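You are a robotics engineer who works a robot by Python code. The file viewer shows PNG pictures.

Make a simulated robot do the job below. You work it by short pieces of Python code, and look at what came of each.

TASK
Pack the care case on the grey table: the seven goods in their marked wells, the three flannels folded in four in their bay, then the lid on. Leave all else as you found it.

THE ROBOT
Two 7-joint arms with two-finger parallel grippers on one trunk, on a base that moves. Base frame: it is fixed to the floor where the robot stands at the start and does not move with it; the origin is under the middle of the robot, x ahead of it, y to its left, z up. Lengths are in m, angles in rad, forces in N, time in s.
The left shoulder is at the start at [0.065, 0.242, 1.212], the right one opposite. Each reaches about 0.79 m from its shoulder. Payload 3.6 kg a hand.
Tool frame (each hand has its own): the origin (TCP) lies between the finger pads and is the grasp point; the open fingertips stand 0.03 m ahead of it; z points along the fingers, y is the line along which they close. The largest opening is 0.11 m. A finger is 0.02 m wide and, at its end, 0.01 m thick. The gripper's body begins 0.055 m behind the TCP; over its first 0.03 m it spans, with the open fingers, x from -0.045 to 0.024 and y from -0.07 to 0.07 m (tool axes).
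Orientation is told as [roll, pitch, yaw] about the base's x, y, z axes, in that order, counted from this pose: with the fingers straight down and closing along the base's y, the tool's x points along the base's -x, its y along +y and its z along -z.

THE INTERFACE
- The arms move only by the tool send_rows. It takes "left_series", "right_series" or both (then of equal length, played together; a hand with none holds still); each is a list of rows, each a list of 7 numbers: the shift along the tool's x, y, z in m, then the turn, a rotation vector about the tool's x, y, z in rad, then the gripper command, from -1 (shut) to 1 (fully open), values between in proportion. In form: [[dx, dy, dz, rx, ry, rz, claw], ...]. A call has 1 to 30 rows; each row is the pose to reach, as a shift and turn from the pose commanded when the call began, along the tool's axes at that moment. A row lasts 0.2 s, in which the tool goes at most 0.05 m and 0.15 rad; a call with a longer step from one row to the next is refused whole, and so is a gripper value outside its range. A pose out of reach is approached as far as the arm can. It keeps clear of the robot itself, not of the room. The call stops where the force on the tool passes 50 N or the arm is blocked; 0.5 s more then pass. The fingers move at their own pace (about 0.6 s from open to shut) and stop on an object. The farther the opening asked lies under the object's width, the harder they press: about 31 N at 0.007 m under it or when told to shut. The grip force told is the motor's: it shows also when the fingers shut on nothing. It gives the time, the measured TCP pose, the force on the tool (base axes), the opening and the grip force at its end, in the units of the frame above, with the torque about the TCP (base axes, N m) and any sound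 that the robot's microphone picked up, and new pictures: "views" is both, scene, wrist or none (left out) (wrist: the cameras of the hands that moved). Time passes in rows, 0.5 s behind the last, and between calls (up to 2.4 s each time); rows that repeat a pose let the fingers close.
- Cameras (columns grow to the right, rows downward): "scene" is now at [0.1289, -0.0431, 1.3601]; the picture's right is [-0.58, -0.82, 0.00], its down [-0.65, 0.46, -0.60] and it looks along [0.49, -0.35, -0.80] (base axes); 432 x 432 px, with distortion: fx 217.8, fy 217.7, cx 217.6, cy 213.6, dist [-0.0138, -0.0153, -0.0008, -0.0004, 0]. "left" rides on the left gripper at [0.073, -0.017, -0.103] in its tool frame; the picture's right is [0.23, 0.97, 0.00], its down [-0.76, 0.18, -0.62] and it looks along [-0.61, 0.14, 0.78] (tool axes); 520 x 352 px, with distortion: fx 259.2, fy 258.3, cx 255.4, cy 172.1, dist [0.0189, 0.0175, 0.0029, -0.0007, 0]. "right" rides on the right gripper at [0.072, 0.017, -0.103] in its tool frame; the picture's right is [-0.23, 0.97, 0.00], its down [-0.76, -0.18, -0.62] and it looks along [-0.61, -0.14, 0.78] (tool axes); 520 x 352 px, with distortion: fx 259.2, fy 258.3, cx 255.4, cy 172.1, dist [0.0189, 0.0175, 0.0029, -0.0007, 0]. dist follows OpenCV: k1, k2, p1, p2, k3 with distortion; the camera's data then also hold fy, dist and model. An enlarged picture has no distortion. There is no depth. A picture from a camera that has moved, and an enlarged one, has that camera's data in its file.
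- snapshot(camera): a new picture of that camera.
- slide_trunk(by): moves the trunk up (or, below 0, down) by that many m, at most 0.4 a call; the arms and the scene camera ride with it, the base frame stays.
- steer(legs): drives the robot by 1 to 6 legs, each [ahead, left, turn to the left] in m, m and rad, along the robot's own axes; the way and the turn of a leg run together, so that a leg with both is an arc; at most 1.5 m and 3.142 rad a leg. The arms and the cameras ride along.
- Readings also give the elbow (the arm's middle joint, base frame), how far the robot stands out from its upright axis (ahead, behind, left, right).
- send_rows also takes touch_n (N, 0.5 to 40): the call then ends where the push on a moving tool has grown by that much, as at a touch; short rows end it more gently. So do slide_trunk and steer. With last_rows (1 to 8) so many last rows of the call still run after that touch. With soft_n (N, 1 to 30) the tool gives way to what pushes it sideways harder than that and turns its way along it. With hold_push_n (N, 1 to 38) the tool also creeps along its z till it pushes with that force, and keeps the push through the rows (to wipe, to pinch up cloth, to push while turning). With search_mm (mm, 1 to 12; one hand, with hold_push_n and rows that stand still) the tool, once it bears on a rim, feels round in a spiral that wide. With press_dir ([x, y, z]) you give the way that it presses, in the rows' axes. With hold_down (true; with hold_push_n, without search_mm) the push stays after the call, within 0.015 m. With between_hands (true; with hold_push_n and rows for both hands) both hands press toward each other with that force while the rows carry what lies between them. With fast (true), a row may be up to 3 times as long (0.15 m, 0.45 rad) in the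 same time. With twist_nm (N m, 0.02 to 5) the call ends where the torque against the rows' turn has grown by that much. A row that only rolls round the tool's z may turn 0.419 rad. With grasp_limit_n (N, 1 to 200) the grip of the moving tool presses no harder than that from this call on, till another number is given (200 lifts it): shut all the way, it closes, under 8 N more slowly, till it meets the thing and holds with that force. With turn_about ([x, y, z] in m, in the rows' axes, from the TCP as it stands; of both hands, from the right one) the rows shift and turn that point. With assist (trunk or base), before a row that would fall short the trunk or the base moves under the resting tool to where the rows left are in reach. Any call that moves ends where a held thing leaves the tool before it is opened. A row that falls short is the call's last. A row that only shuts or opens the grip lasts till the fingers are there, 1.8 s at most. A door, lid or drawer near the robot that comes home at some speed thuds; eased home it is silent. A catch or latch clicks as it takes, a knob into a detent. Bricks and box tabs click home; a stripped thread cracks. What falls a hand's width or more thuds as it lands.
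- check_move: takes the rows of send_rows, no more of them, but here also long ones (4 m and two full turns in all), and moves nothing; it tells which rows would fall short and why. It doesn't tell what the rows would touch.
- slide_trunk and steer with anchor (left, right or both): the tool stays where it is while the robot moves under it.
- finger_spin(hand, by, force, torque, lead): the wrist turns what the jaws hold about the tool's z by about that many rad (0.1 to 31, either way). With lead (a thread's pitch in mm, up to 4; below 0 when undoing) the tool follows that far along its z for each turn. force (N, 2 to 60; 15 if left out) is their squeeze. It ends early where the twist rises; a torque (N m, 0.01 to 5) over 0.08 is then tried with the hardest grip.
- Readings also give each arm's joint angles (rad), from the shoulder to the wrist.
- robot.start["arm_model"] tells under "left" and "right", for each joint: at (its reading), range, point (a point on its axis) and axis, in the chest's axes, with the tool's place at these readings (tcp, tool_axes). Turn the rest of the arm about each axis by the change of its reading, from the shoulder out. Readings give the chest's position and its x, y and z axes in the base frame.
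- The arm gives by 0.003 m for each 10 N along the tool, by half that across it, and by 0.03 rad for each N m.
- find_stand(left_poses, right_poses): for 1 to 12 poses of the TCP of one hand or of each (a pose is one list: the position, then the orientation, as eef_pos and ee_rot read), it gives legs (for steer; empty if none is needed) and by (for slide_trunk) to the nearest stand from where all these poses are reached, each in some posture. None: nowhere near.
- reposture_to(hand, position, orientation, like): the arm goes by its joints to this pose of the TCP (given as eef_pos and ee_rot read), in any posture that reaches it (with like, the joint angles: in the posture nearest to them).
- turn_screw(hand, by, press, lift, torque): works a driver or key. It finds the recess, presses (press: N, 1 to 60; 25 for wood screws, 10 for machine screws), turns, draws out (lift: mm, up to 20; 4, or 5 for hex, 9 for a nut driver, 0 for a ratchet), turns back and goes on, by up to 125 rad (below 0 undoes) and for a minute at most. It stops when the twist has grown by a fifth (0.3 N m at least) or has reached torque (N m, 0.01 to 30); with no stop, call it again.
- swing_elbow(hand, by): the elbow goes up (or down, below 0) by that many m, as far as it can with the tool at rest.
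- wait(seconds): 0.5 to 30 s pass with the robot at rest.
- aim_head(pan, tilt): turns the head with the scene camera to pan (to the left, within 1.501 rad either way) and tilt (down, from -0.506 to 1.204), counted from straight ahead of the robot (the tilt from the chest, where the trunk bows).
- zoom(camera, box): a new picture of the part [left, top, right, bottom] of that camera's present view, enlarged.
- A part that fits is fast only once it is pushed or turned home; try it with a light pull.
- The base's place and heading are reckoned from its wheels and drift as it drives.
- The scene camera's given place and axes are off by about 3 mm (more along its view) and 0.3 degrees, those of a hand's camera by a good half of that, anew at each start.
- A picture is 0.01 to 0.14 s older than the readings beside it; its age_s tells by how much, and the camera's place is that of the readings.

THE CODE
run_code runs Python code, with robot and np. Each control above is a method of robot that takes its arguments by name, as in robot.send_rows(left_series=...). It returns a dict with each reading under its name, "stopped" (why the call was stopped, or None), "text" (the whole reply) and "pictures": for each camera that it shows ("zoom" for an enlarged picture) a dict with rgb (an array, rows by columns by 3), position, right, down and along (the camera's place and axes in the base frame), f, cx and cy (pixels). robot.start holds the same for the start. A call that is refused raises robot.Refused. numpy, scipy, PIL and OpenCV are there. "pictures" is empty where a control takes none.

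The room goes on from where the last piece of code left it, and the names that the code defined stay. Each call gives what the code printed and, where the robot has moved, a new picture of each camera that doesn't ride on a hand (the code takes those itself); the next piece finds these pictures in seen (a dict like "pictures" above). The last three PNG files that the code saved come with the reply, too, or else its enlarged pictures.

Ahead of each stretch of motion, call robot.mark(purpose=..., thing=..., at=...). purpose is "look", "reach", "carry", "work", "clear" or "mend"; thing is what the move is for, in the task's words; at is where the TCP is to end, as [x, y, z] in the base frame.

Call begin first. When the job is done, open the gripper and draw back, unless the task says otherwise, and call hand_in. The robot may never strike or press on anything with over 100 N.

Request:
begin()

```text
The code runs in /workdir/runs/start0.
t: 0.0
left_eef_pos: [0.3432, -0.0407, 0.9703]
left_ee_rot: [0.005, 0.002, -0.002]
left_contact_force: [0.0, 0.0, 0.0]
left_ft_torque: [0.0, 0.0, 0.0]
left_width: 0.1101
left_grip_force: 0.1
left_joint angles: [1.494, 0.108, -1.553, 1.885, 2.044, -2.0, 2.428]
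left_elbow: [0.372, 0.246, 1.15]
right_eef_pos: [0.4001, -0.4044, 0.9208]
right_ee_rot: [0.003, -0.004, -0.007]
right_contact_force: [0.0, 0.0, 0.0]
right_ft_torque: [0.0, 0.0, 0.0]
right_width: 0.1101
right_grip_force: 0.0
right_joint angles: [0.862, -0.321, 0.946, 1.951, 1.058, 2.779, 0.733]
right_elbow: [0.2812, -0.166, 0.9988]
trunk travel left (down, up): [-0.327, 0.436]
robot x, y, heading: [-0.0018, -0.0012, -0.001]
stands out: [0.46, 0.27, 0.31, 0.47]
chest position: [0.0452, -0.0001, 1.2137]
chest axes: [[0.9922, 0.0, -0.1246], [0.0, 1.0, 0.0001], [0.1246, -0.0001, 0.9922]]
head pan, tilt: [-0.618, 0.923]
at 0 s; pictures: scene
```

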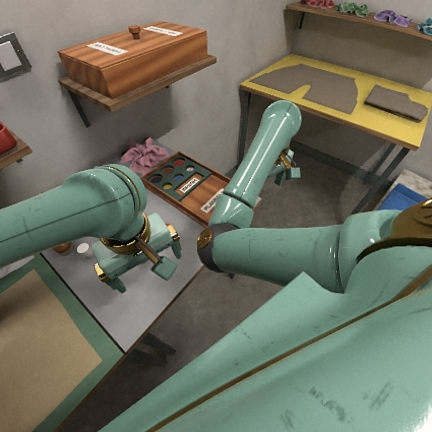

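```python
import json
print(robot.start.keys())
print(robot.start['text'])
print(robot.start['arm_model'])
from PIL import Image
def save(p,name,scale=1):
    im=Image.fromarray(p['rgb'])
    if scale!=1: im=im.resize((int(im.width*scale),int(im.height*scale)),Image.LANCZOS)
    im.save(name)
for c in ['scene','left','right']:
    r=robot.snapshot(camera=c)
    p=r['pictures'][c]
    print(c,{k:v for k,v in p.items() if k!='rgb'})
    save(p,c+'.png',2)
```

```text
dict_keys(['stopped', 'text', 't', 'left_eef_pos', 'left_ee_rot', 'left_contact_force', 'left_ft_torque', 'left_width', 'left_grip_force', 'left_joint angles', 'left_elbow', 'right_eef_pos', 'right_ee_rot', 'right_contact_force', 'right_ft_torque', 'right_width', 'right_grip_force', 'right_joint angles', 'right_elbow', 'trunk travel left (down, up)', 'robot x, y, heading', 'stands out', 'chest position', 'chest axes', 'head pan, tilt', 'pictures', 'arm_model'])
t: 0.0
left_eef_pos: [0.3432, -0.0407, 0.9703]
left_ee_rot: [0.005, 0.002, -0.002]
left_contact_force: [0.0, 0.0, 0.0]
left_ft_torque: [0.0, 0.0, 0.0]
left_width: 0.1101
left_grip_force: 0.1
left_joint angles: [1.494, 0.108, -1.553, 1.885, 2.044, -2.0, 2.428]
left_elbow: [0.372, 0.246, 1.15]
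right_eef_pos: [0.4001, -0.4044, 0.9208]
right_ee_rot: [0.003, -0.004, -0.007]
right_contact_force: [0.0, 0.0, 0.0]
right_ft_torque: [0.0, 0.0, 0.0]
right_width: 0.1101
right_grip_force: 0.0
right_joint angles: [0.862, -0.321, 0.946, 1.951, 1.058, 2.779, 0.733]
right_elbow: [0.2812, -0.166, 0.9988]
trunk travel left (down, up): [-0.327, 0.436]
robot x, y, heading: [-0.0018, -0.0012, -0.001]
stands out: [0.46, 0.27, 0.31, 0.47]
chest position: [0.0452, -0.0001, 1.2137]
chest axes: [[0.9922, 0.0, -0.1246], [0.0, 1.0, 0.0001], [0.1246, -0.0001, 0.9922]]
head pan, tilt: [-0.618, 0.923]
{'left': {'at': [1.49418, 0.10804, -1.55299, 1.88496, 2.04308, -1.99945, 2.42863], 'range': [[-1.15192, 2.96706], [-0.40143, 2.56563], [-2.56563, 2.56563], [0.03491, 2.51327], [-2.86234, 2.86234], [-2.86234, 2.86234], [-3.00197, 3.00197]], 'point': [[0.0194, 0.1738, 0.0002], [0.0194, 0.2418, 0.0002], [0.1121, 0.2519, -0.0069], [0.3318, 0.2465, -0.0231], [0.3416, 0.1503, -0.0222], [0.3019, -0.0413, -0.0158], [0.3087, -0.0411, -0.0704]], 'axis': [[0.0, -1.0, 0.0001], [0.0761, 0.0001, 0.9971], [-0.9913, -0.1079, 0.0757], [-0.0742, -0.0178, -0.9971], [0.2027, 0.9787, -0.0326], [-0.6224, 0.6543, 0.4296], [-0.1231, -0.0043, 0.9924]], 'slides': [False, False, False, False, False, False, False], 'tcp': [0.3253, -0.0405, -0.2043], 'tool_axes': [[-0.9924, 0.0025, -0.1231], [0.002, 1.0, 0.0046], [0.1231, 0.0043, -0.9924]]}, 'right': {'at': [0.86202, -0.32166, 0.94597, 1.9511, 1.05749, 2.77874, 0.73304], 'range': [[-1.15192, 2.96706], [-0.40143, 2.56563], [-2.56563, 2.56563], [0.03491, 2.51327], [-2.86234, 2.86234], [-2.86234, 2.86234], [-3.00197, 3.00197]], 'point': [[0.0193, -0.1736, 0.0002], [0.0193, -0.2416, 0.0002], [0.0868, -0.212, -0.0575], [0.2609, -0.1654, -0.1842], [0.3113, -0.2418, -0.1531], [0.3635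, -0.4047, -0.0577], [0.3705, -0.4046, -0.1123]], 'axis': [[0.0, -1.0, 0.0001], [-0.6505, -0.0001, -0.7595], [0.7206, 0.3161, -0.6172], [-0.3871, -0.555, -0.7363], [0.2667, -0.8318, 0.4868], [0.6346, -0.6461, -0.4242], [0.1279, 0.0026, -0.9918]], 'slides': [False, False, False, False, False, False, False], 'tcp': [0.3878, -0.4042, -0.2462], 'tool_axes': [[-0.9918, 0.0066, -0.1279], [0.0062, 1.0, 0.0034], [0.1279, 0.0026, -0.9918]]}}
scene {'position': array([ 0.1289, -0.0431,  1.3601]), 'right': array([-5.794e-01, -8.151e-01,  2.000e-04]), 'down': array([-0.6502,  0.462 , -0.6031]), 'along': array([ 0.4915, -0.3496, -0.7976]), 'f': 217.8, 'cx': 217.6, 'cy': 213.6, 'fy': 217.7, 'dist': array([-0.0138, -0.0153, -0.0008, -0.0004,  0.    ]), 'model': 'radial', 'age_s': 0.026}
left {'position': array([ 0.2724, -0.0575,  1.0728]), 'right': array([-0.223 ,  0.9748,  0.0052]), 'down': array([0.7641, 0.1715, 0.6219]), 'along': array([ 0.6053,  0.1426, -0.7831]), 'f': 259.2, 'cx': 255.4, 'cy': 172.1, 'fy': 258.3, 'dist': array([ 0.0189,  0.0175,  0.0029, -0.0007,  0.    ]), 'model': 'radial', 'age_s': 0.037}
right {'position': array([ 0.3261, -0.3877,  1.0239]), 'right': array([0.2353, 0.9719, 0.0033]), 'down': array([ 0.759 , -0.1859,  0.6241]), 'along': array([ 0.6072, -0.1444, -0.7814]), 'f': 259.2, 'cx': 255.4, 'cy': 172.1, 'fy': 258.3, 'dist': array([ 0.0189,  0.0175,  0.0029, -0.0007,  0.    ]), 'model': 'radial', 'age_s': 0.045}
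at 0 s; pictures: scene.png, left.png, right.png
```

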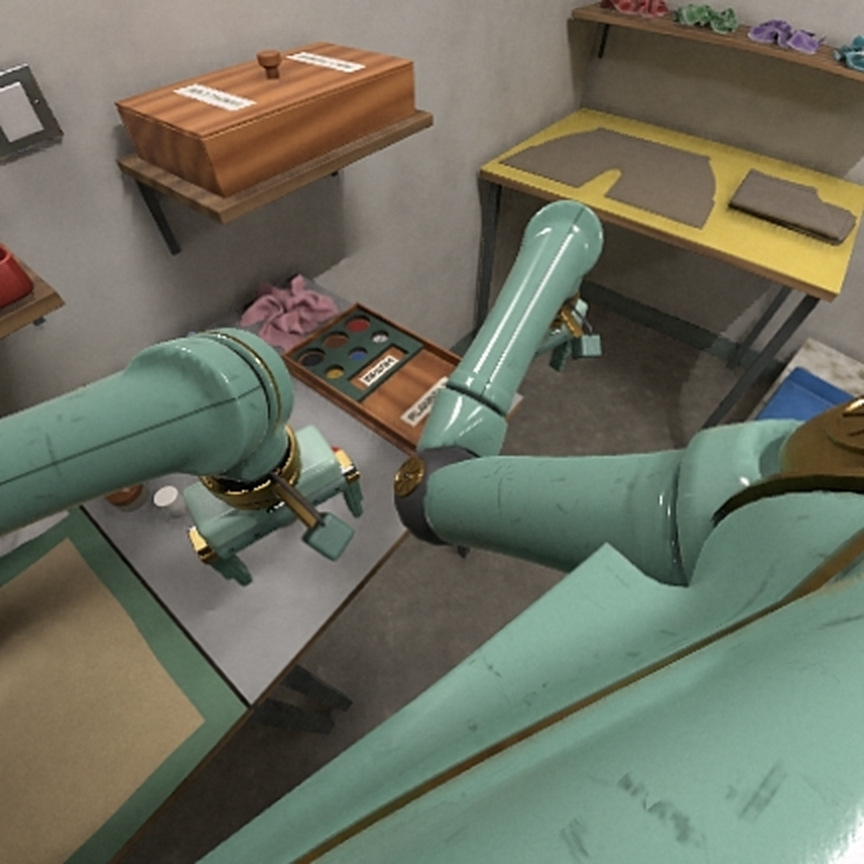

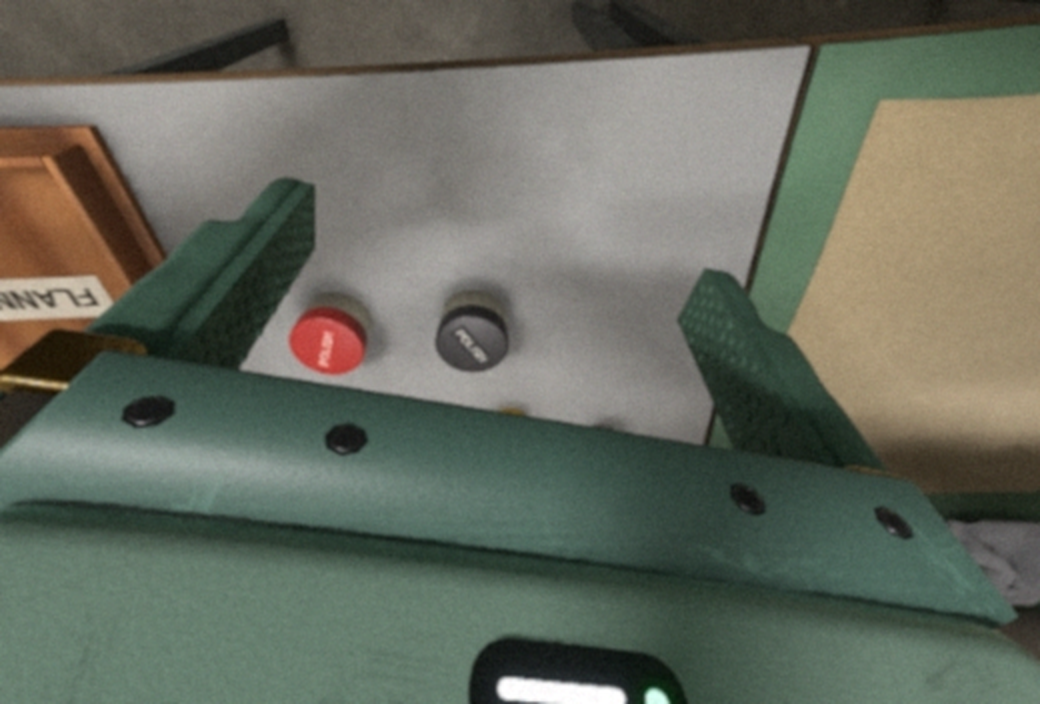

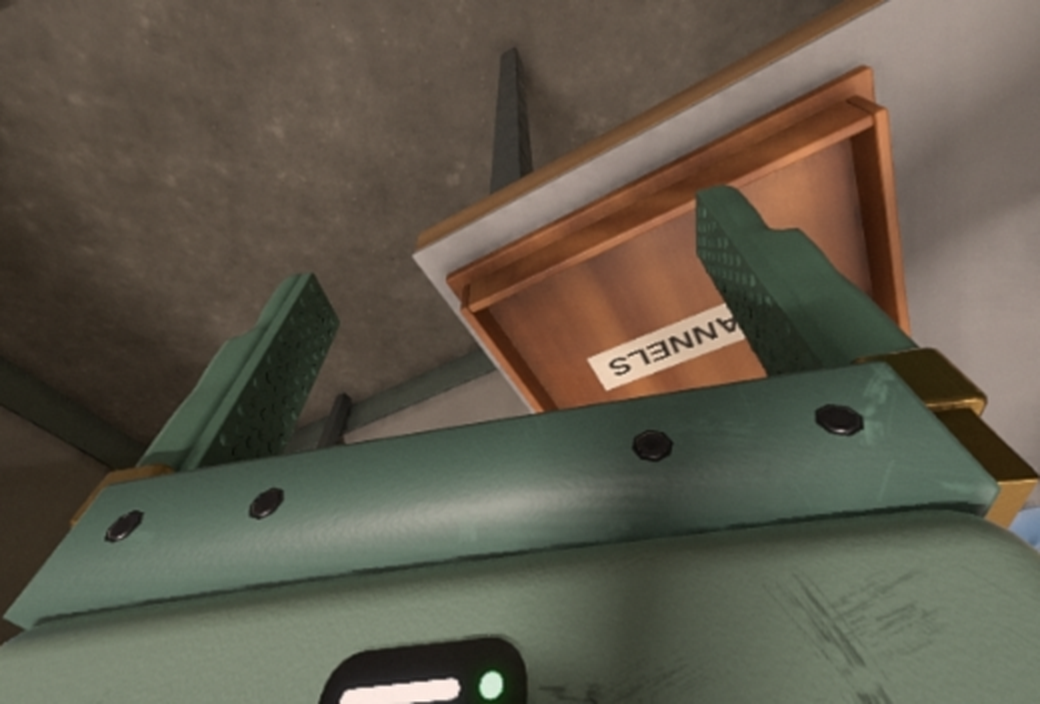

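```python
def zm(cam,box,name):
    r=robot.zoom(camera=cam,box=box)
    p=r['pictures']['zoom']
    save(p,name)
    return p
z1=zm('scene',[130,140,250,240],'z1.png')
z2=zm('scene',[50,10,220,120],'z2.png')
z3=zm('scene',[0,120,190,310],'z3.png')
print(z1['rgb'].shape,{k:v for k,v in z1.items() if k!='rgb'})
```

```text
(432, 432, 3) {'position': array([ 0.1289, -0.0431,  1.3601]), 'right': array([-5.794e-01, -8.151e-01,  2.000e-04]), 'down': array([-0.6502,  0.462 , -0.6031]), 'along': array([ 0.4915, -0.3496, -0.7976]), 'f': 781.6, 'cx': 315.5, 'cy': 300.9, 'age_s': 0.026}
at 0 s; pictures: z1.png, z2.png, z3.png
```

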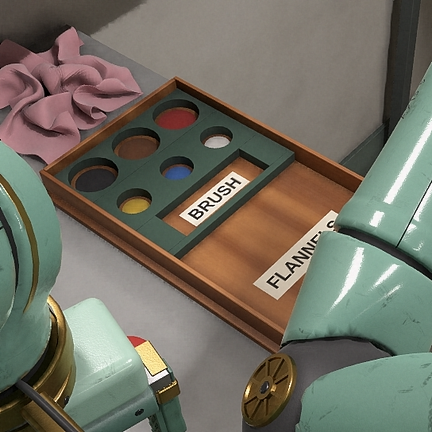

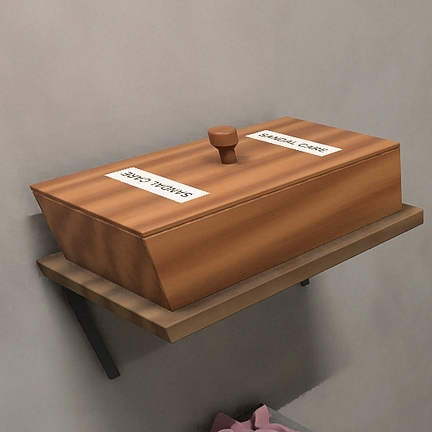

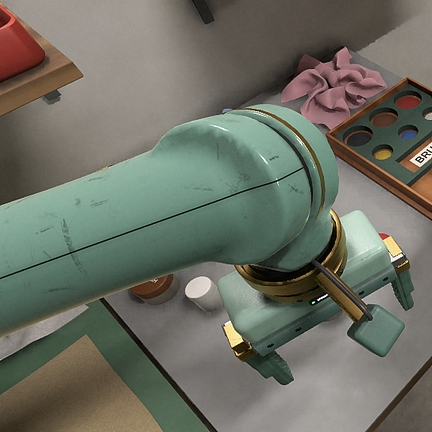

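```python
robot.mark(purpose="look",thing="the goods and flannels on the table",at=[0.3432,-0.0407,0.9703])
r=robot.aim_head(pan=0.3,tilt=0.75)
print(r['text'])
S1=r['pictures']['scene']; save(S1,'s1.png',2)
```

```text
t: 1.6
left_eef_pos: [0.3432, -0.0407, 0.9703]
left_ee_rot: [0.005, 0.002, -0.002]
left_contact_force: [0.2, 0.0, 0.0]
left_ft_torque: [0.0, 0.02, 0.0]
left_width: 0.1101
left_grip_force: 0.2
left_joint angles: [1.494, 0.108, -1.553, 1.885, 2.044, -2.0, 2.428]
left_elbow: [0.372, 0.246, 1.15]
right_eef_pos: [0.4001, -0.4044, 0.9207]
right_ee_rot: [0.003, -0.004, -0.007]
right_contact_force: [-0.1, -0.1, -0.1]
right_ft_torque: [0.01, -0.01, 0.0]
right_width: 0.1101
right_grip_force: 0.0
right_joint angles: [0.862, -0.321, 0.946, 1.951, 1.058, 2.779, 0.733]
right_elbow: [0.2812, -0.166, 0.9988]
trunk travel left (down, up): [-0.327, 0.436]
robot x, y, heading: [-0.0018, -0.0012, -0.001]
stands out: [0.46, 0.27, 0.31, 0.47]
chest position: [0.0452, -0.0001, 1.2137]
chest axes: [[0.9922, 0.0, -0.1246], [0.0, 1.0, 0.0001], [0.1246, -0.0001, 0.9922]]
head pan, tilt: [0.3, 0.749]
at 2 s; pictures: scene, s1.png
```

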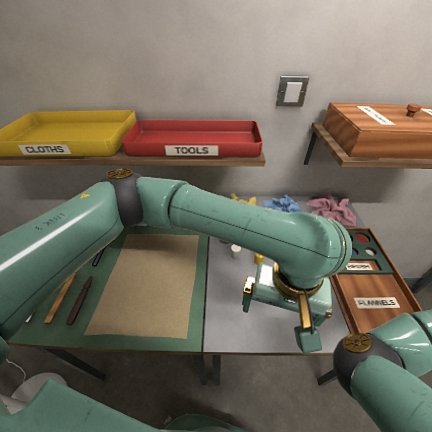

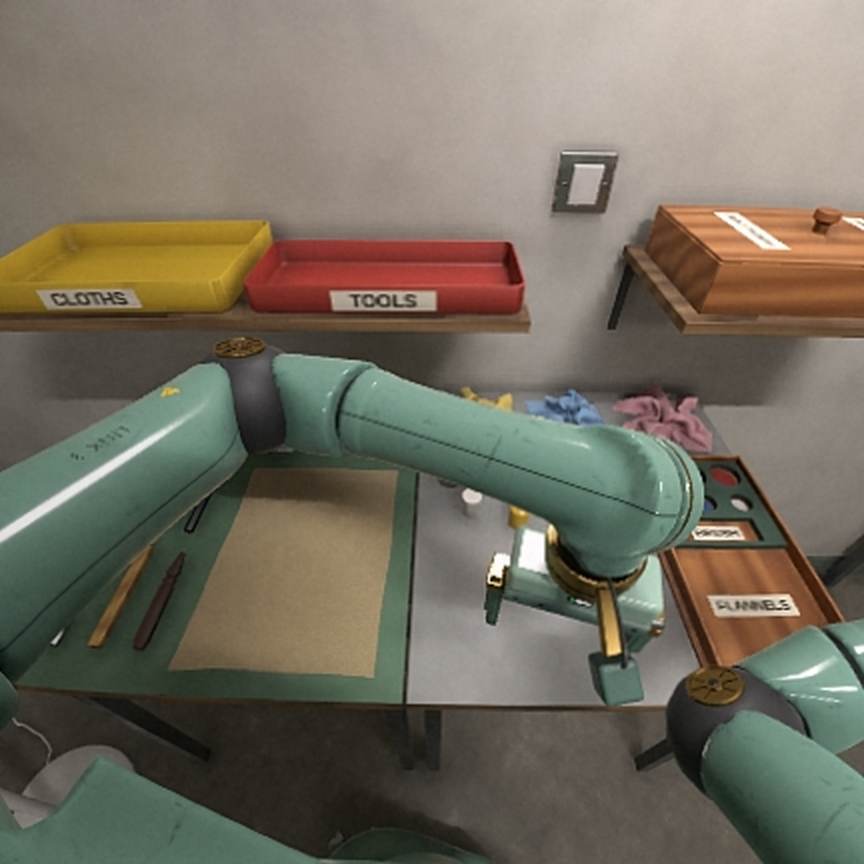

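```python
import cv2
from scipy.spatial.transform import Rotation as Rot
np.set_printoptions(precision=4,suppress=True,linewidth=150)
def K(p):
    return np.array([[p['f'],0,p['cx']],[0,p.get('fy',p['f']),p['cy']],[0,0,1.]])
def Dd(p): return np.array(p.get('dist',np.zeros(5)),float)
def Rc(p): return np.array([p['right'],p['down'],p['along']],float)
def ray(p,uv):
    uv=np.array(uv,float).reshape(-1,1,2)
    n=cv2.undistortPoints(uv,K(p),Dd(p)).reshape(-1,2)
    d=np.c_[n,np.ones(len(n))]@Rc(p)
    return d/np.linalg.norm(d,axis=1,keepdims=True)
def onz(p,uv,z):
    d=ray(p,uv); o=np.array(p['position'])
    P=o+d*((z-o[2])/d[:,2])[:,None]
    return P[0] if np.ndim(uv)==1 else P
def proj(p,P):
    P=np.array(P,float); sh=P.shape[:-1]
    c=(P.reshape(-1,3)-p['position'])@Rc(p).T
    x=c[:,0]/c[:,2]; y=c[:,1]/c[:,2]
    k1,k2,p1,p2,k3=Dd(p); r2=x*x+y*y
    rad=1+k1*r2+k2*r2**2+k3*r2**3
    xd=x*rad+2*p1*x*y+p2*(r2+2*x*x); yd=y*rad+p1*(r2+2*y*y)+2*p2*x*y
    u=p['f']*xd+p['cx']; v=p.get('fy',p['f'])*yd+p['cy']
    bad=(c[:,2]<=0.01)|(r2>3.0)
    u[bad]=-1e4; v[bad]=-1e4
    return np.c_[u,v].reshape(sh+(2,))
def tri(obs):
    A=np.zeros((3,3)); b=np.zeros(3); L=[]
    for p,uv in obs:
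        d=ray(p,uv)[0]; o=np.array(p['position']); M=np.eye(3)-np.outer(d,d)
        A+=M; b+=M@o; L.append((M,o))
    X=np.linalg.solve(A,b)
    return X,[round(float(np.linalg.norm(M@(X-o))),4) for M,o in L]
S0=robot.start['pictures']['scene']
L0=robot.snapshot(camera='left')['pictures']['left']
R0=robot.snapshot(camera='right')['pictures']['right']
print('corner front-left',tri([(S0,(249/2,707/2)),(S1,(406/2,703/2)),(L0,(811/2,45/2))]))
print('paper corner',tri([(S0,(204/2,720/2)),(S1,(373/2,677/2)),(L0,(881/2,100/2))]))
print('case corner',tri([(R0,(866/2,66/2)),(L0,(92/2,126/2))]))
```

```text
corner front-left (array([0.2852, 0.1054, 0.7693]), [0.0032, 0.001, 0.0028])
paper corner (array([0.3003, 0.1537, 0.7728]), [0.0026, 0.0003, 0.0023])
case corner (array([ 0.4047, -0.2538,  0.7786]), [0.0015, 0.0015])
at 2 s; pictures: none, as the robot has not moved
```

```python
ZT=0.77
def topview(p,z,xr,yr,res=0.001,grid=0.05,T=None):
    # image: up=+x, left=+y ; T maps plan (x,y) to base
    xs=np.arange(xr[1],xr[0],-res); ys=np.arange(yr[1],yr[0],-res)
    X,Y=np.meshgrid(xs,ys,indexing='ij')
    P=np.stack([X,Y,np.full_like(X,z)],-1)
    if T is not None: P=T(P)
    uv=proj(p,P).astype(np.float32)
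    im=cv2.remap(p['rgb'],uv[...,0],uv[...,1],cv2.INTER_CUBIC)
    im=np.ascontiguousarray(im)
    if grid:
        ov=im.copy()
        for gx in np.arange(np.ceil(xr[0]/grid)*grid,xr[1],grid):
            v=int(round((xr[1]-gx)/res)); cv2.line(ov,(0,v),(im.shape[1],v),(255,255,255),1)
        for gy in np.arange(np.ceil(yr[0]/grid)*grid,yr[1],grid):
            u=int(round((yr[1]-gy)/res)); cv2.line(ov,(u,0),(u,im.shape[0]),(255,255,255),1)
        im=cv2.addWeighted(ov,0.25,im,0.75,0)
        for gx in np.arange(np.ceil(xr[0]/grid)*grid,xr[1],grid):
            v=int(round((xr[1]-gx)/res)); cv2.putText(im,'%.2f'%gx,(2,v-2),cv2.FONT_HERSHEY_SIMPLEX,0.4,(255,255,0),1)
        for gy in np.arange(np.ceil(yr[0]/grid)*grid,yr[1],grid):
            u=int(round((yr[1]-gy)/res)); cv2.putText(im,'%.2f'%gy,(u+2,12),cv2.FONT_HERSHEY_SIMPLEX,0.4,(255,255,0),1)
    return im
def sv(im,name): Image.fromarray(im).save(name)
sv(topview(S0,ZT,(0.2,1.1),(-0.6,0.5)),'t0.png')
sv(topview(S1,ZT,(0.2,1.1),(-0.6,0.5)),'t1.png')
```

```text
at 2 s; pictures: t0.png, t1.png
```

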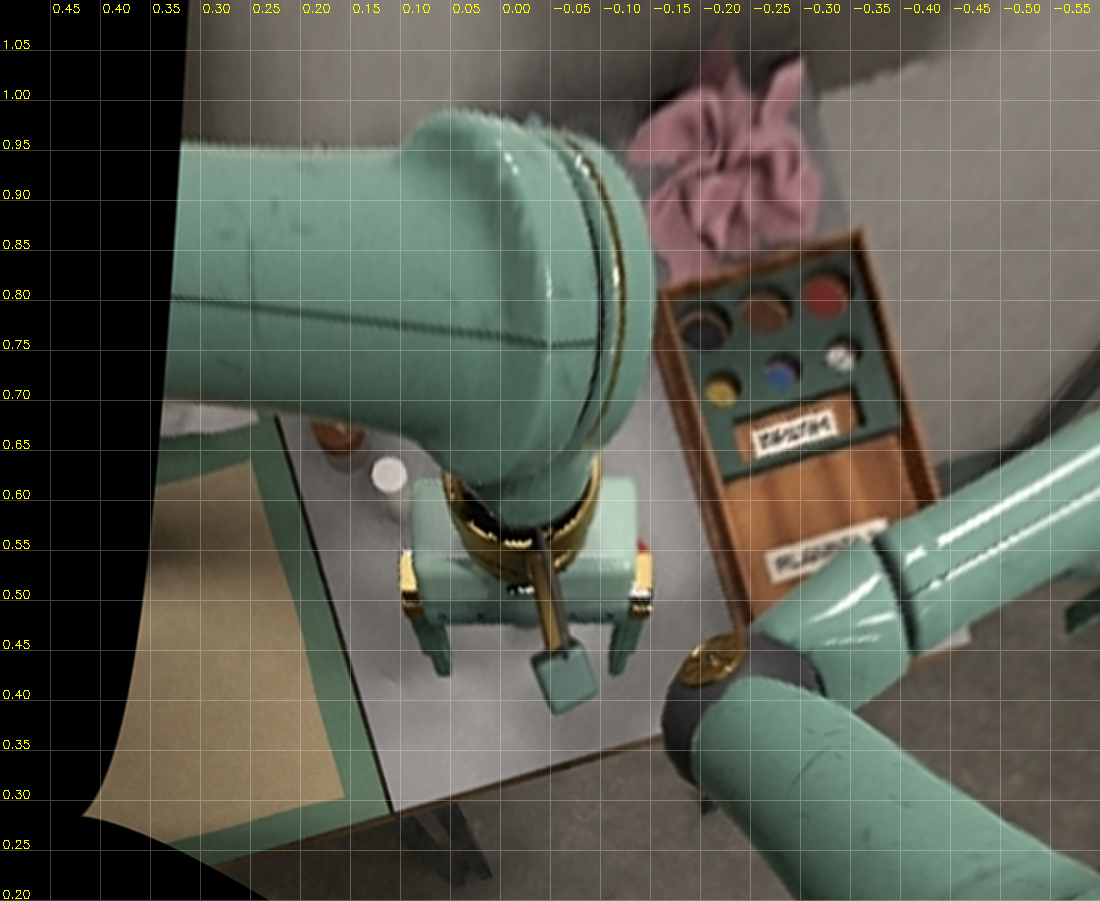

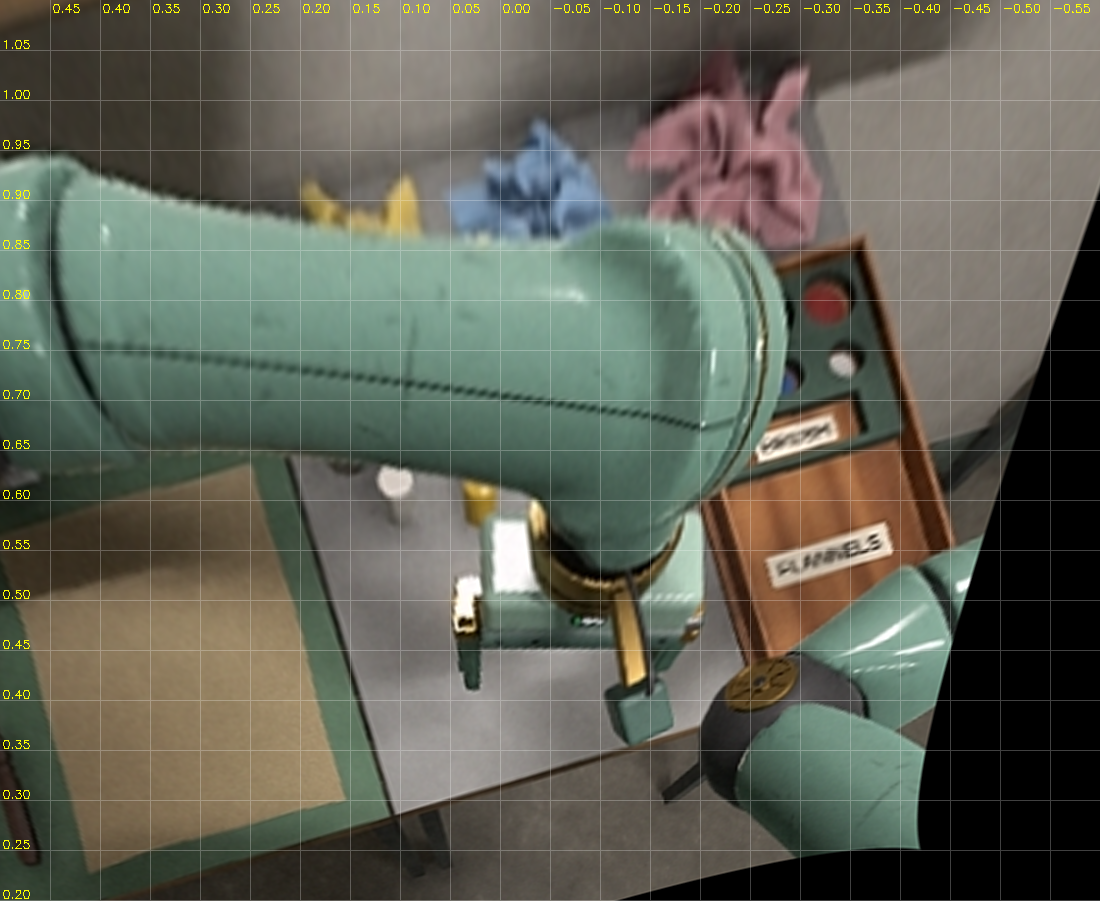

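```python
AM=robot.start['arm_model']
R0T=np.diag([-1.,1,-1])
def rpy2R(rpy): return Rot.from_euler('xyz',rpy).as_matrix()@R0T
def R2rpy(R): return Rot.from_matrix(R@R0T.T).as_euler('xyz')
def fk_chest(h,q):
    m=AM[h]; R=np.eye(3); t=np.zeros(3); pts=[]; axs=[]
    for i in range(7):
        p=np.array(m['point'][i]); a=np.array(m['axis'][i]); a=a/np.linalg.norm(a)
        pts.append(R@p+t); axs.append(R@a)
        Ri=Rot.from_rotvec(a*(q[i]-m['at'][i])).as_matrix()
        t=R@(p-Ri@p)+t; R=R@Ri
    TA=np.array(m['tool_axes']).T
    return R@np.array(m['tcp'])+t, R@TA, np.array(pts), np.array(axs)
def chest(st): return np.array(st['chest position']), np.array(st['chest axes']).T
def fk(h,q,ch):
    c,C=ch; p,R,pts,axs=fk_chest(h,q)
    return c+C@p, C@R, pts@C.T+c, axs@C.T
st=robot.start
for h in ['left','right']:
    p,R,pts,axs=fk(h,st[h+'_joint angles'],chest(st)); print(p,R2rpy(R)); print(pts)
def ik(h,pos,R,ch,q0,iters=80,qpref=None,w=0.0):
    lo,hi=np.array(AM[h]['range']).T
    q=np.array(q0,float)
    for it in range(iters):
        p,Rq,pts,axs=fk(h,q,ch)
        e=np.r_[pos-p,0.3*Rot.from_matrix(R@Rq.T).as_rotvec()]
        J=np.vstack([np.cross(axs,p-pts).T,0.3*axs.T])
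        Ji=J.T@np.linalg.inv(J@J.T+1e-4*np.eye(6))
        dq=Ji@e
        if qpref is not None and it<iters-15: dq+=w*(np.eye(7)-Ji@J)@(np.array(qpref)-q)
        elif np.linalg.norm(e)<1e-4: break
        n=np.abs(dq).max()
        if n>0.3: dq*=0.3/n
        q=np.clip(q+dq,lo+0.02,hi-0.02)
    return q,np.linalg.norm(e)
A=onz(S1,(406/2,703/2),ZT); B=onz(R0,(413/2,256/2),ZT); print(A,B,np.linalg.norm(A-B),np.arctan2(B[0]-A[0],A[1]-B[1]))
# shelves
print('knob',tri([(S0,(269/2,55/2)),(S1,(828/2,212/2))]))
print('shelf corner',tri([(S0,(222/2,211/2)),(S1,(686/2,324/2))]))
print('left shelf corner',tri([(S0,(64/2,298/2)),(S1,(531/2,323/2))]))
```

```text
[ 0.3423 -0.0405  0.9704] [ 0.0049  0.0022 -0.0036]
[[ 0.0645  0.1737  1.2115]
 [ 0.0645  0.2417  1.2115]
 [ 0.1556  0.2518  1.1929]
 [ 0.3715  0.2464  1.1494]
 [ 0.3814  0.1502  1.1491]
 [ 0.3427 -0.0414  1.1604]
 [ 0.3426 -0.0412  1.1053]]
[ 0.3993 -0.4045  0.9211] [ 0.0026 -0.0038 -0.0069]
[[ 0.0644 -0.1737  1.2115]
 [ 0.0644 -0.2417  1.2115]
 [ 0.1242 -0.2122  1.1458]
 [ 0.2811 -0.1657  0.9984]
 [ 0.335  -0.2421  1.023 ]
 [ 0.3986 -0.405   1.1112]
 [ 0.3988 -0.4049  1.0561]]
[0.2856 0.1044 0.77  ] [ 0.4499 -0.4722  0.77  ] 0.5995954180265665 0.27759542268994564
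knob (array([ 0.8866, -0.2995,  1.2007]), [0.0004, 0.0004])
shelf corner (array([ 0.7253, -0.1391,  1.0903]), [0.0018, 0.0018])
left shelf corner (array([0.6703, 0.0561, 1.0835]), [0.0025, 0.0025])
at 2 s; pictures: none, as the robot has not moved
```

```python
robot.mark(purpose="look",thing="the floor on the way to the grey table's middle",at=[0.4001,-0.4044,0.9208])
r=robot.aim_head(pan=-1.3,tilt=0.85)
S2=r['pictures']['scene']; save(S2,'s2.png',2)
print(S2['position'])
```

```text
[ 0.0893 -0.0755  1.3657]
at 4 s; pictures: scene, s2.png
```

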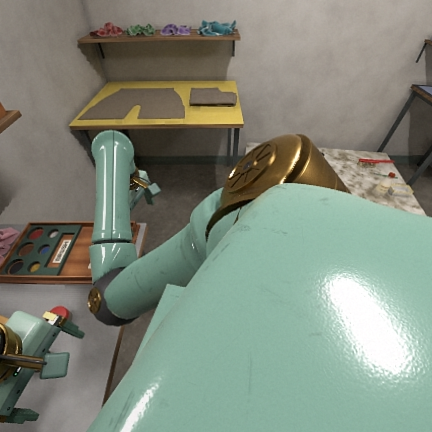

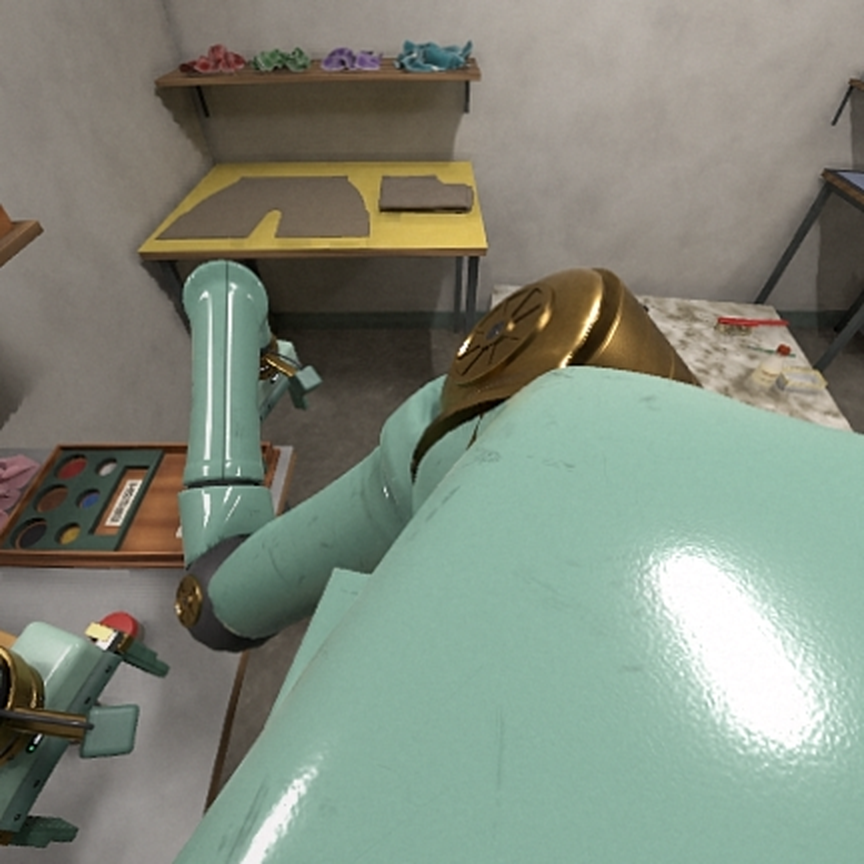

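```python
HD=0.278
TO=np.array([0.2856,0.1044,0.0])
RT=Rot.from_euler('z',HD).as_matrix()
def T2B(P): return np.array(P,float)@RT.T+TO
def B2T(P): return (np.array(P,float)-TO)@RT
X,e=tri([(S0,(808/2,341/2)),(S2,(495/2,286/2))]); print(X,e,B2T(X))
for z in [0.45,0.77]:
    print(z,B2T(onz(S2,[(495/2,286/2),(775/2,305/2),(848/2,430/2)],z)), B2T(onz(S0,[(808/2,341/2),(752/2,420/2)],z)))
print(B2T([0,0,0]))
print('shelf',B2T(tri([(S0,(433/2,114/2)),(S2,(42/2,222/2))])[0]))
def pose(a,b,z,pitch=0,yaw=0,roll=0):
    return list(T2B([a,b,z]))+[roll,pitch,yaw+HD]
for name,L,R in [('wells',None,[pose(0.38,-0.56,0.82,-0.5),pose(0.38,-0.43,0.82,-0.5),pose(0.1,-0.49,0.8)]),
   ('wells0',None,[pose(0.38,-0.56,0.82,0),pose(0.38,-0.43,0.82,0),pose(0.1,-0.49,0.8)]),
   ('flannel',[pose(0.48,-0.13,0.79,-0.6)],[pose(0.48,-0.5,0.79,-0.6)]),
   ('fold',[pose(0.05,-0.04,0.78),pose(0.34,-0.04,0.78)],[pose(0.05,-0.34,0.78),pose(0.34,-0.34,0.78)]),
   ('lid',None,[pose(0.47,-0.55,1.19,-0.8)])]:
    kw={}
    if L: kw['left_poses']=L
    if R: kw['right_poses']=R
    r=robot.find_stand(**kw); print(name,r['text'])
```

```text
[ 0.3507 -2.2495  0.0762] [0.0054, 0.0054] [-0.5833 -2.2814  0.0762]
0.45 [[-0.4838 -1.6621  0.45  ]
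 [-1.5427 -1.5358  0.45  ]
 [-1.4263 -0.9055  0.45  ]] [[-0.4685 -1.6385  0.45  ]
 [-0.4113 -1.1868  0.45  ]]
0.77 [[-0.3979 -1.1229  0.77  ]
 [-1.0868 -1.0407  0.77  ]
 [-1.0111 -0.6307  0.77  ]] [[-0.371  -1.0971  0.77  ]
 [-0.3339 -0.8043  0.77  ]]
[-0.3033 -0.022   0.    ]
shelf [ 0.3862 -0.8149  1.0781]
wells legs: [[0.075, 0.0, 0.0], [0.0, 0.0, 0.262]]
by: -0.2
wells0 legs: [[0.225, -0.225, 0.0], [0.0, 0.0, 0.524]]
by: 0.0
flannel legs: [[0.225, -0.225, 0.0], [0.0, 0.0, 0.262]]
by: -0.1
fold legs: [[0.075, -0.075, 0.0], [0.0, 0.0, 0.262]]
by: -0.1
lid legs: [[0.15, -0.15, 0.0], [0.0, 0.0, 0.524]]
by: 0.0
at 4 s; pictures: scene
```

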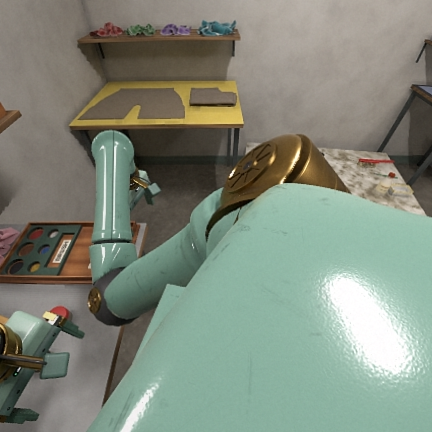

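```python
z1=zm('scene',[225,110,432,260],'z1.png')
z2=zm('scene',[330,130,432,232],'z2.png')
z3=zm('scene',[0,200,150,350],'z3.png')
```

```text
at 4 s; pictures: z1.png, z2.png, z3.png
```

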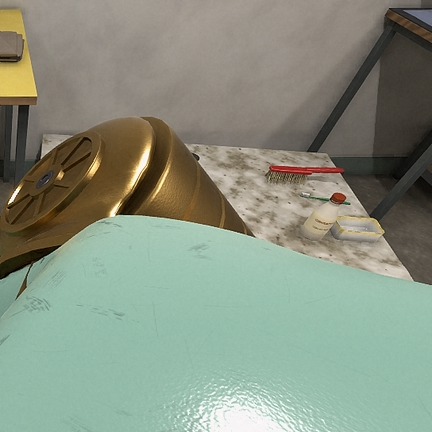

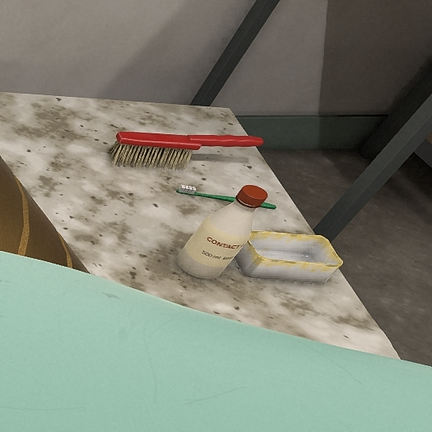

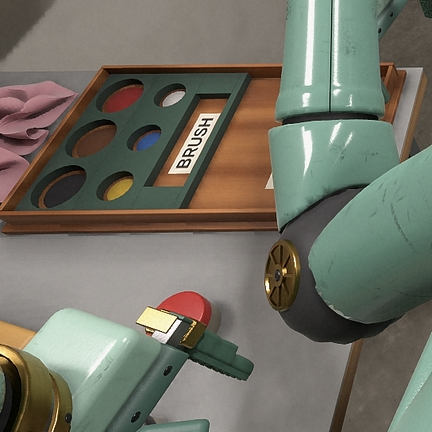

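```python
for z in [0.45,0.6,0.77]:
    P=onz(z2,[(178,190),(275,208),(115,138),(262,141),(180,262),(222,275)],z)
    print(z,np.linalg.norm(P[0]-P[1]),np.linalg.norm(P[2]-P[3]),np.linalg.norm(P[4]-P[5]))
    print(B2T(onz(z1,[(43,134),(328,153),(413,280)],z)))
```

```text
0.45 0.1472689225449569 0.26378527060973606 0.05871691108496273
[[-0.4778 -1.6679  0.45  ]
 [-1.533  -1.5287  0.45  ]
 [-1.4377 -0.9011  0.45  ]]
0.6 0.12314493173820412 0.2205748407839629 0.04909854626816186
[[-0.4386 -1.4142  0.6   ]
 [-1.3209 -1.2978  0.6   ]
 [-1.2412 -0.773   0.6   ]]
0.77 0.09580440882388438 0.1716030203147535 0.0381977328091212
[[-0.3941 -1.1266  0.77  ]
 [-1.0805 -1.0361  0.77  ]
 [-1.0185 -0.6278  0.77  ]]
at 4 s; pictures: none, as the robot has not moved
```

```python
ch0=chest(robot.start)
rng=np.random.default_rng(0)
def sols(h,pos,R,ch,n=40):
    lo,hi=np.array(AM[h]['range']).T; out=[]
    for i in range(n):
        q,e=ik(h,np.array(pos),R,ch,rng.uniform(lo,hi),iters=70,qpref=(lo+hi)/2,w=0.1)
        if e<1e-3 and not any(np.abs(q-o).max()<0.15 for o in out): out.append(q)
    return out
for h,s in [('left',1),('right',-1)]:
    for q in sols(h,[0.38,0.33*s,0.95],rpy2R([0,-0.3,0]),ch0):
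        print(h,q,fk(h,q,ch0)[2][3])
```

```text
left [ 2.2829  1.3073 -2.5456  2.3519 -2.3875  1.222  -2.3384] [0.1586 0.5386 1.2452]
left [ 0.9408  1.3933 -1.0819  2.3518 -2.5453  1.5524 -2.6133] [0.1324 0.5442 1.1665]
left [-0.5351  2.4602 -0.0325  2.3518 -2.3758  0.513  -1.5791] [0.2356 0.4389 1.3847]
left [ 0.6655  1.3528 -0.7776  2.3519  1.5267 -1.6328  1.4369] [0.1273 0.5419 1.1473]
left [-0.5495  2.2027  0.1104  2.3519  1.2576 -0.7822  1.6051] [0.2037 0.4915 1.3395]
right [ 0.6675  1.3536 -0.7798  2.3523  1.5267 -1.632   1.4372] [ 0.1273 -0.5419  1.1475]
right [ 0.9398  1.394  -1.0814  2.3526 -2.5456  1.552  -2.6126] [ 0.1322 -0.5443  1.1666]
right [-0.5486  2.2026  0.1101  2.3523  1.2585 -0.7826  1.6046] [ 0.2035 -0.4916  1.3395]
right [-0.5339  2.4597 -0.0335  2.3525 -2.3761  0.5132 -1.5796] [ 0.2353 -0.4391  1.3847]
right [ 1.3226  1.4128 -1.4928  2.3525 -2.5028  1.4735 -2.5462] [ 0.1377 -0.5452  1.1854]
at 4 s; pictures: none, as the robot has not moved
```

```python
ST=robot.start
def upd(r):
    global ST
    if 'left_eef_pos' in r: ST=r
    return r
def drive(a,b,hd=HD,**kw):
    x,y,h=ST['robot x, y, heading']
    tgt=T2B([a,b,0])[:2]; d=tgt-np.array([x,y]); th=hd-h
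    d=Rot.from_euler('z',-h).as_matrix()[:2,:2]@d
    if abs(th)>1e-4:
        V=np.array([[np.sin(th),-(1-np.cos(th))],[1-np.cos(th),np.sin(th)]])/th
        d=np.linalg.solve(V,d)
    return upd(robot.steer(legs=[[float(d[0]),float(d[1]),float(th)]],**kw))
robot.mark(purpose="reach",thing="the stand in front of the grey table",at=list(T2B([0.16,-0.67,0.92])))
r=drive(-0.24,-0.27)
print(r['text'])
```

```text
t: 6.0
left_eef_pos: [0.4684, -0.1635, 0.9704]
left_ee_rot: [0.004, 0.002, 0.274]
left_contact_force: [-0.1, 0.0, -0.1]
left_ft_torque: [-0.01, 0.0, 0.0]
left_width: 0.1101
left_grip_force: 0.0
left_joint angles: [1.494, 0.108, -1.553, 1.883, 2.044, -2.0, 2.428]
left_elbow: [0.4181, 0.1203, 1.1501]
right_eef_pos: [0.6224, -0.4979, 0.9209]
right_ee_rot: [0.003, -0.002, 0.271]
right_contact_force: [0.0, 0.1, -0.2]
right_ft_torque: [0.0, 0.0, 0.0]
right_width: 0.1101
right_grip_force: 0.0
right_joint angles: [0.862, -0.321, 0.946, 1.95, 1.058, 2.779, 0.733]
right_elbow: [0.4431, -0.301, 0.9978]
trunk travel left (down, up): [-0.327, 0.436]
robot x, y, heading: [0.1277, -0.2126, 0.268]
stands out: [0.46, 0.32, 0.31, 0.47]
chest position: [0.1706, -0.2054, 1.214]
chest axes: [[0.9546, 0.2707, -0.1244], [-0.2729, 0.962, -0.0003], [0.1196, 0.0342, 0.9922]]
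head pan, tilt: [-1.3, 0.848]
at 6 s; pictures: scene
```

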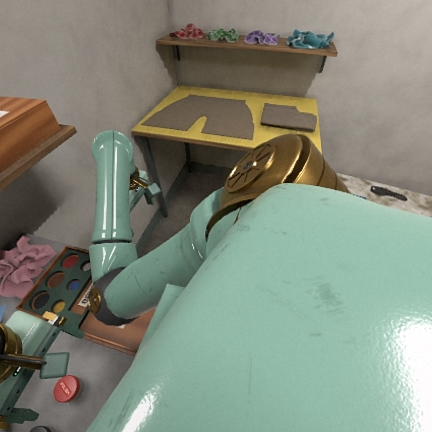

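```python
from scipy.spatial.transform import Slerp
def meas(h): return np.array(ST[h+'_eef_pos']), rpy2R(ST[h+'_ee_rot'])
CMD={h:meas(h) for h in ['left','right']}
GR={'left':1.0,'right':1.0}
def resync(h=None):
    for k in ([h] if h else ['left','right']): CMD[k]=meas(k)
def gw(w): return float(np.clip(w/0.11*2-1,-1,1))
def TR(pitch=0,yaw=0,roll=0):  # tool rotation in table frame -> base
    return RT@rpy2R([roll,pitch,yaw])
def W(p,R=None,g=None,v=None): # waypoint in table frame
    return dict(p=T2B(p),R=R,g=g,v=v)
def _segs(h,wps,v,w):
    P=[CMD[h][0]];Rs=[CMD[h][1]];G=[GR[h]];c=[]
    for x in wps:
        P.append(np.array(x['p'])); Rs.append(x['R'] if x['R'] is not None else Rs[-1]); G.append(x['g'] if x['g'] is not None else G[-1])
        d=np.linalg.norm(P[-1]-P[-2]); an=Rot.from_matrix(Rs[-1]@Rs[-2].T).magnitude()
        c.append(max(d/(x['v'] or v),an/w,1e-3))
    return np.array(P),Rs,np.array(G),np.array(c)
def plan(paths,v=0.04,w=0.13,hold=0,ease=True):
    S={h:_segs(h,wp,v,w) for h,wp in paths.items()}
    if len({len(s[3]) for s in S.values()})==1:
        c=np.max([s[3] for s in S.values()],axis=0); S={h:(s[0],s[1],s[2],c) for h,s in S.items()}
    tot=max(s[3].sum() for s in S.values())
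    N=int(np.ceil(tot+(1.0 if ease and tot>1.5 else 0)))
    N=max(N,1)
    sp=np.ones(N)
    if ease and N>=3: sp[0]=0.55; sp[-1]=0.45
    u=np.cumsum(sp)/sp.sum()
    out={}
    for h,(P,Rs,G,c) in S.items():
        t=np.r_[0,np.cumsum(c)]/c.sum(); t[-1]=1.0
        sl=Slerp(t,Rot.from_matrix(Rs)); uu=np.clip(u,0,1)
        pp=np.c_[[np.interp(uu,t,P[:,i]) for i in range(3)]].T
        out[h]=[(pp[i],sl(uu[i]).as_matrix(),float(np.interp(uu[i],t,G))) for i in range(N)]
        out[h]+= [out[h][-1]]*hold
    return out
def torows(h,seq):
    p0,R0_=CMD[h]
    return [[float(x) for x in np.r_[R0_.T@(p-p0),Rot.from_matrix(R0_.T@R).as_rotvec(),g]] for p,R,g in seq]
def status(hs=('left','right')):
    for h in hs:
        p,R=meas(h)
        print(h[0].upper(),'T',B2T(p),'rpy',R2rpy(RT.T@R).round(3),'F',(RT.T@np.array(ST[h+'_contact_force'])).round(1),'w',ST[h+'_width'],'gf',ST[h+'_grip_force'],'q',np.round(ST[h+'_joint angles'],2),'elb',B2T(ST[h+'_elbow']).round(2))
def extra(r):
    keys=('t:','left_','right_','trunk travel','robot x','stands out','chest ','head pan')
    for l in r['text'].split('\n'):
        if l.strip() and not l.startswith(keys): print('  >>',l)
PIC={}
def run(seqs,views='none',quiet=False,**kw):
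    n=len(next(iter(seqs.values()))); i=0
    while i<n:
        m=min(30,n-i)
        a={h+'_series':torows(h,s[i:i+m]) for h,s in seqs.items()}
        last=i+m>=n
        if views!='none' and last: a['views']=views
        r=upd(robot.send_rows(**a,**kw))
        for h,s in seqs.items():
            GR[h]=s[i+m-1][2]
            if r['stopped'] or 'hold_push_n' in kw or 'soft_n' in kw or np.linalg.norm(meas(h)[0]-s[i+m-1][0])>0.006: resync(h)
            else: CMD[h]=(s[i+m-1][0],s[i+m-1][1])
        PIC.update(r['pictures'])
        if r['stopped']: break
        i+=m
    if not quiet: status(seqs.keys())
    extra(r)
    return r
def go(left=None,right=None,v=0.04,w=0.13,hold=0,ease=True,**kw):
    paths={h:x for h,x in (('left',left),('right',right)) if x}
    return run(plan(paths,v,w,hold,ease),**kw)
def chk(left=None,right=None,v=0.04,w=0.13):
    paths={h:x for h,x in (('left',left),('right',right)) if x}
    s=plan(paths,v,w)
    n=len(next(iter(s.values()))); idx=np.unique(np.linspace(0,n-1,min(n,30)).round().astype(int))
    r=robot.check_move(**{h+'_series':torows(h,[q[i] for i in idx]) for h,q in s.items()})
    print('CHECK',n,'rows:',r['text']); return r
def mark(purpose,thing,at): robot.mark(purpose=purpose,thing=thing,at=[float(x) for x in T2B(at)])
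def snap(c):
    p=robot.snapshot(camera=c)['pictures'][c]; PIC[c]=p; return p
status()
chk(left=[W([0.12,0.08,0.96],TR(-0.2))])
L1=snap('left'); R1=snap('right'); save(L1,'l.png',2); save(R1,'r.png',2)
```

```text
L T [ 0.1023 -0.3078  0.9704] rpy [ 0.004  0.002 -0.004] F [-0.1  0.  -0.1] w 0.1101 gf 0.0 q [ 1.49  0.11 -1.55  1.88  2.04 -2.    2.43] elb [ 0.13 -0.02  1.15]
R T [ 0.1586 -0.6716  0.9209] rpy [ 0.003 -0.002 -0.007] F [ 0.   0.1 -0.2] w 0.1101 gf 0.0 q [ 0.86 -0.32  0.95  1.95  1.06  2.78  0.73] elb [ 0.04 -0.43  1.  ]
CHECK 11 rows: every row is in reach
at 6 s; pictures: scene, l.png, r.png
```

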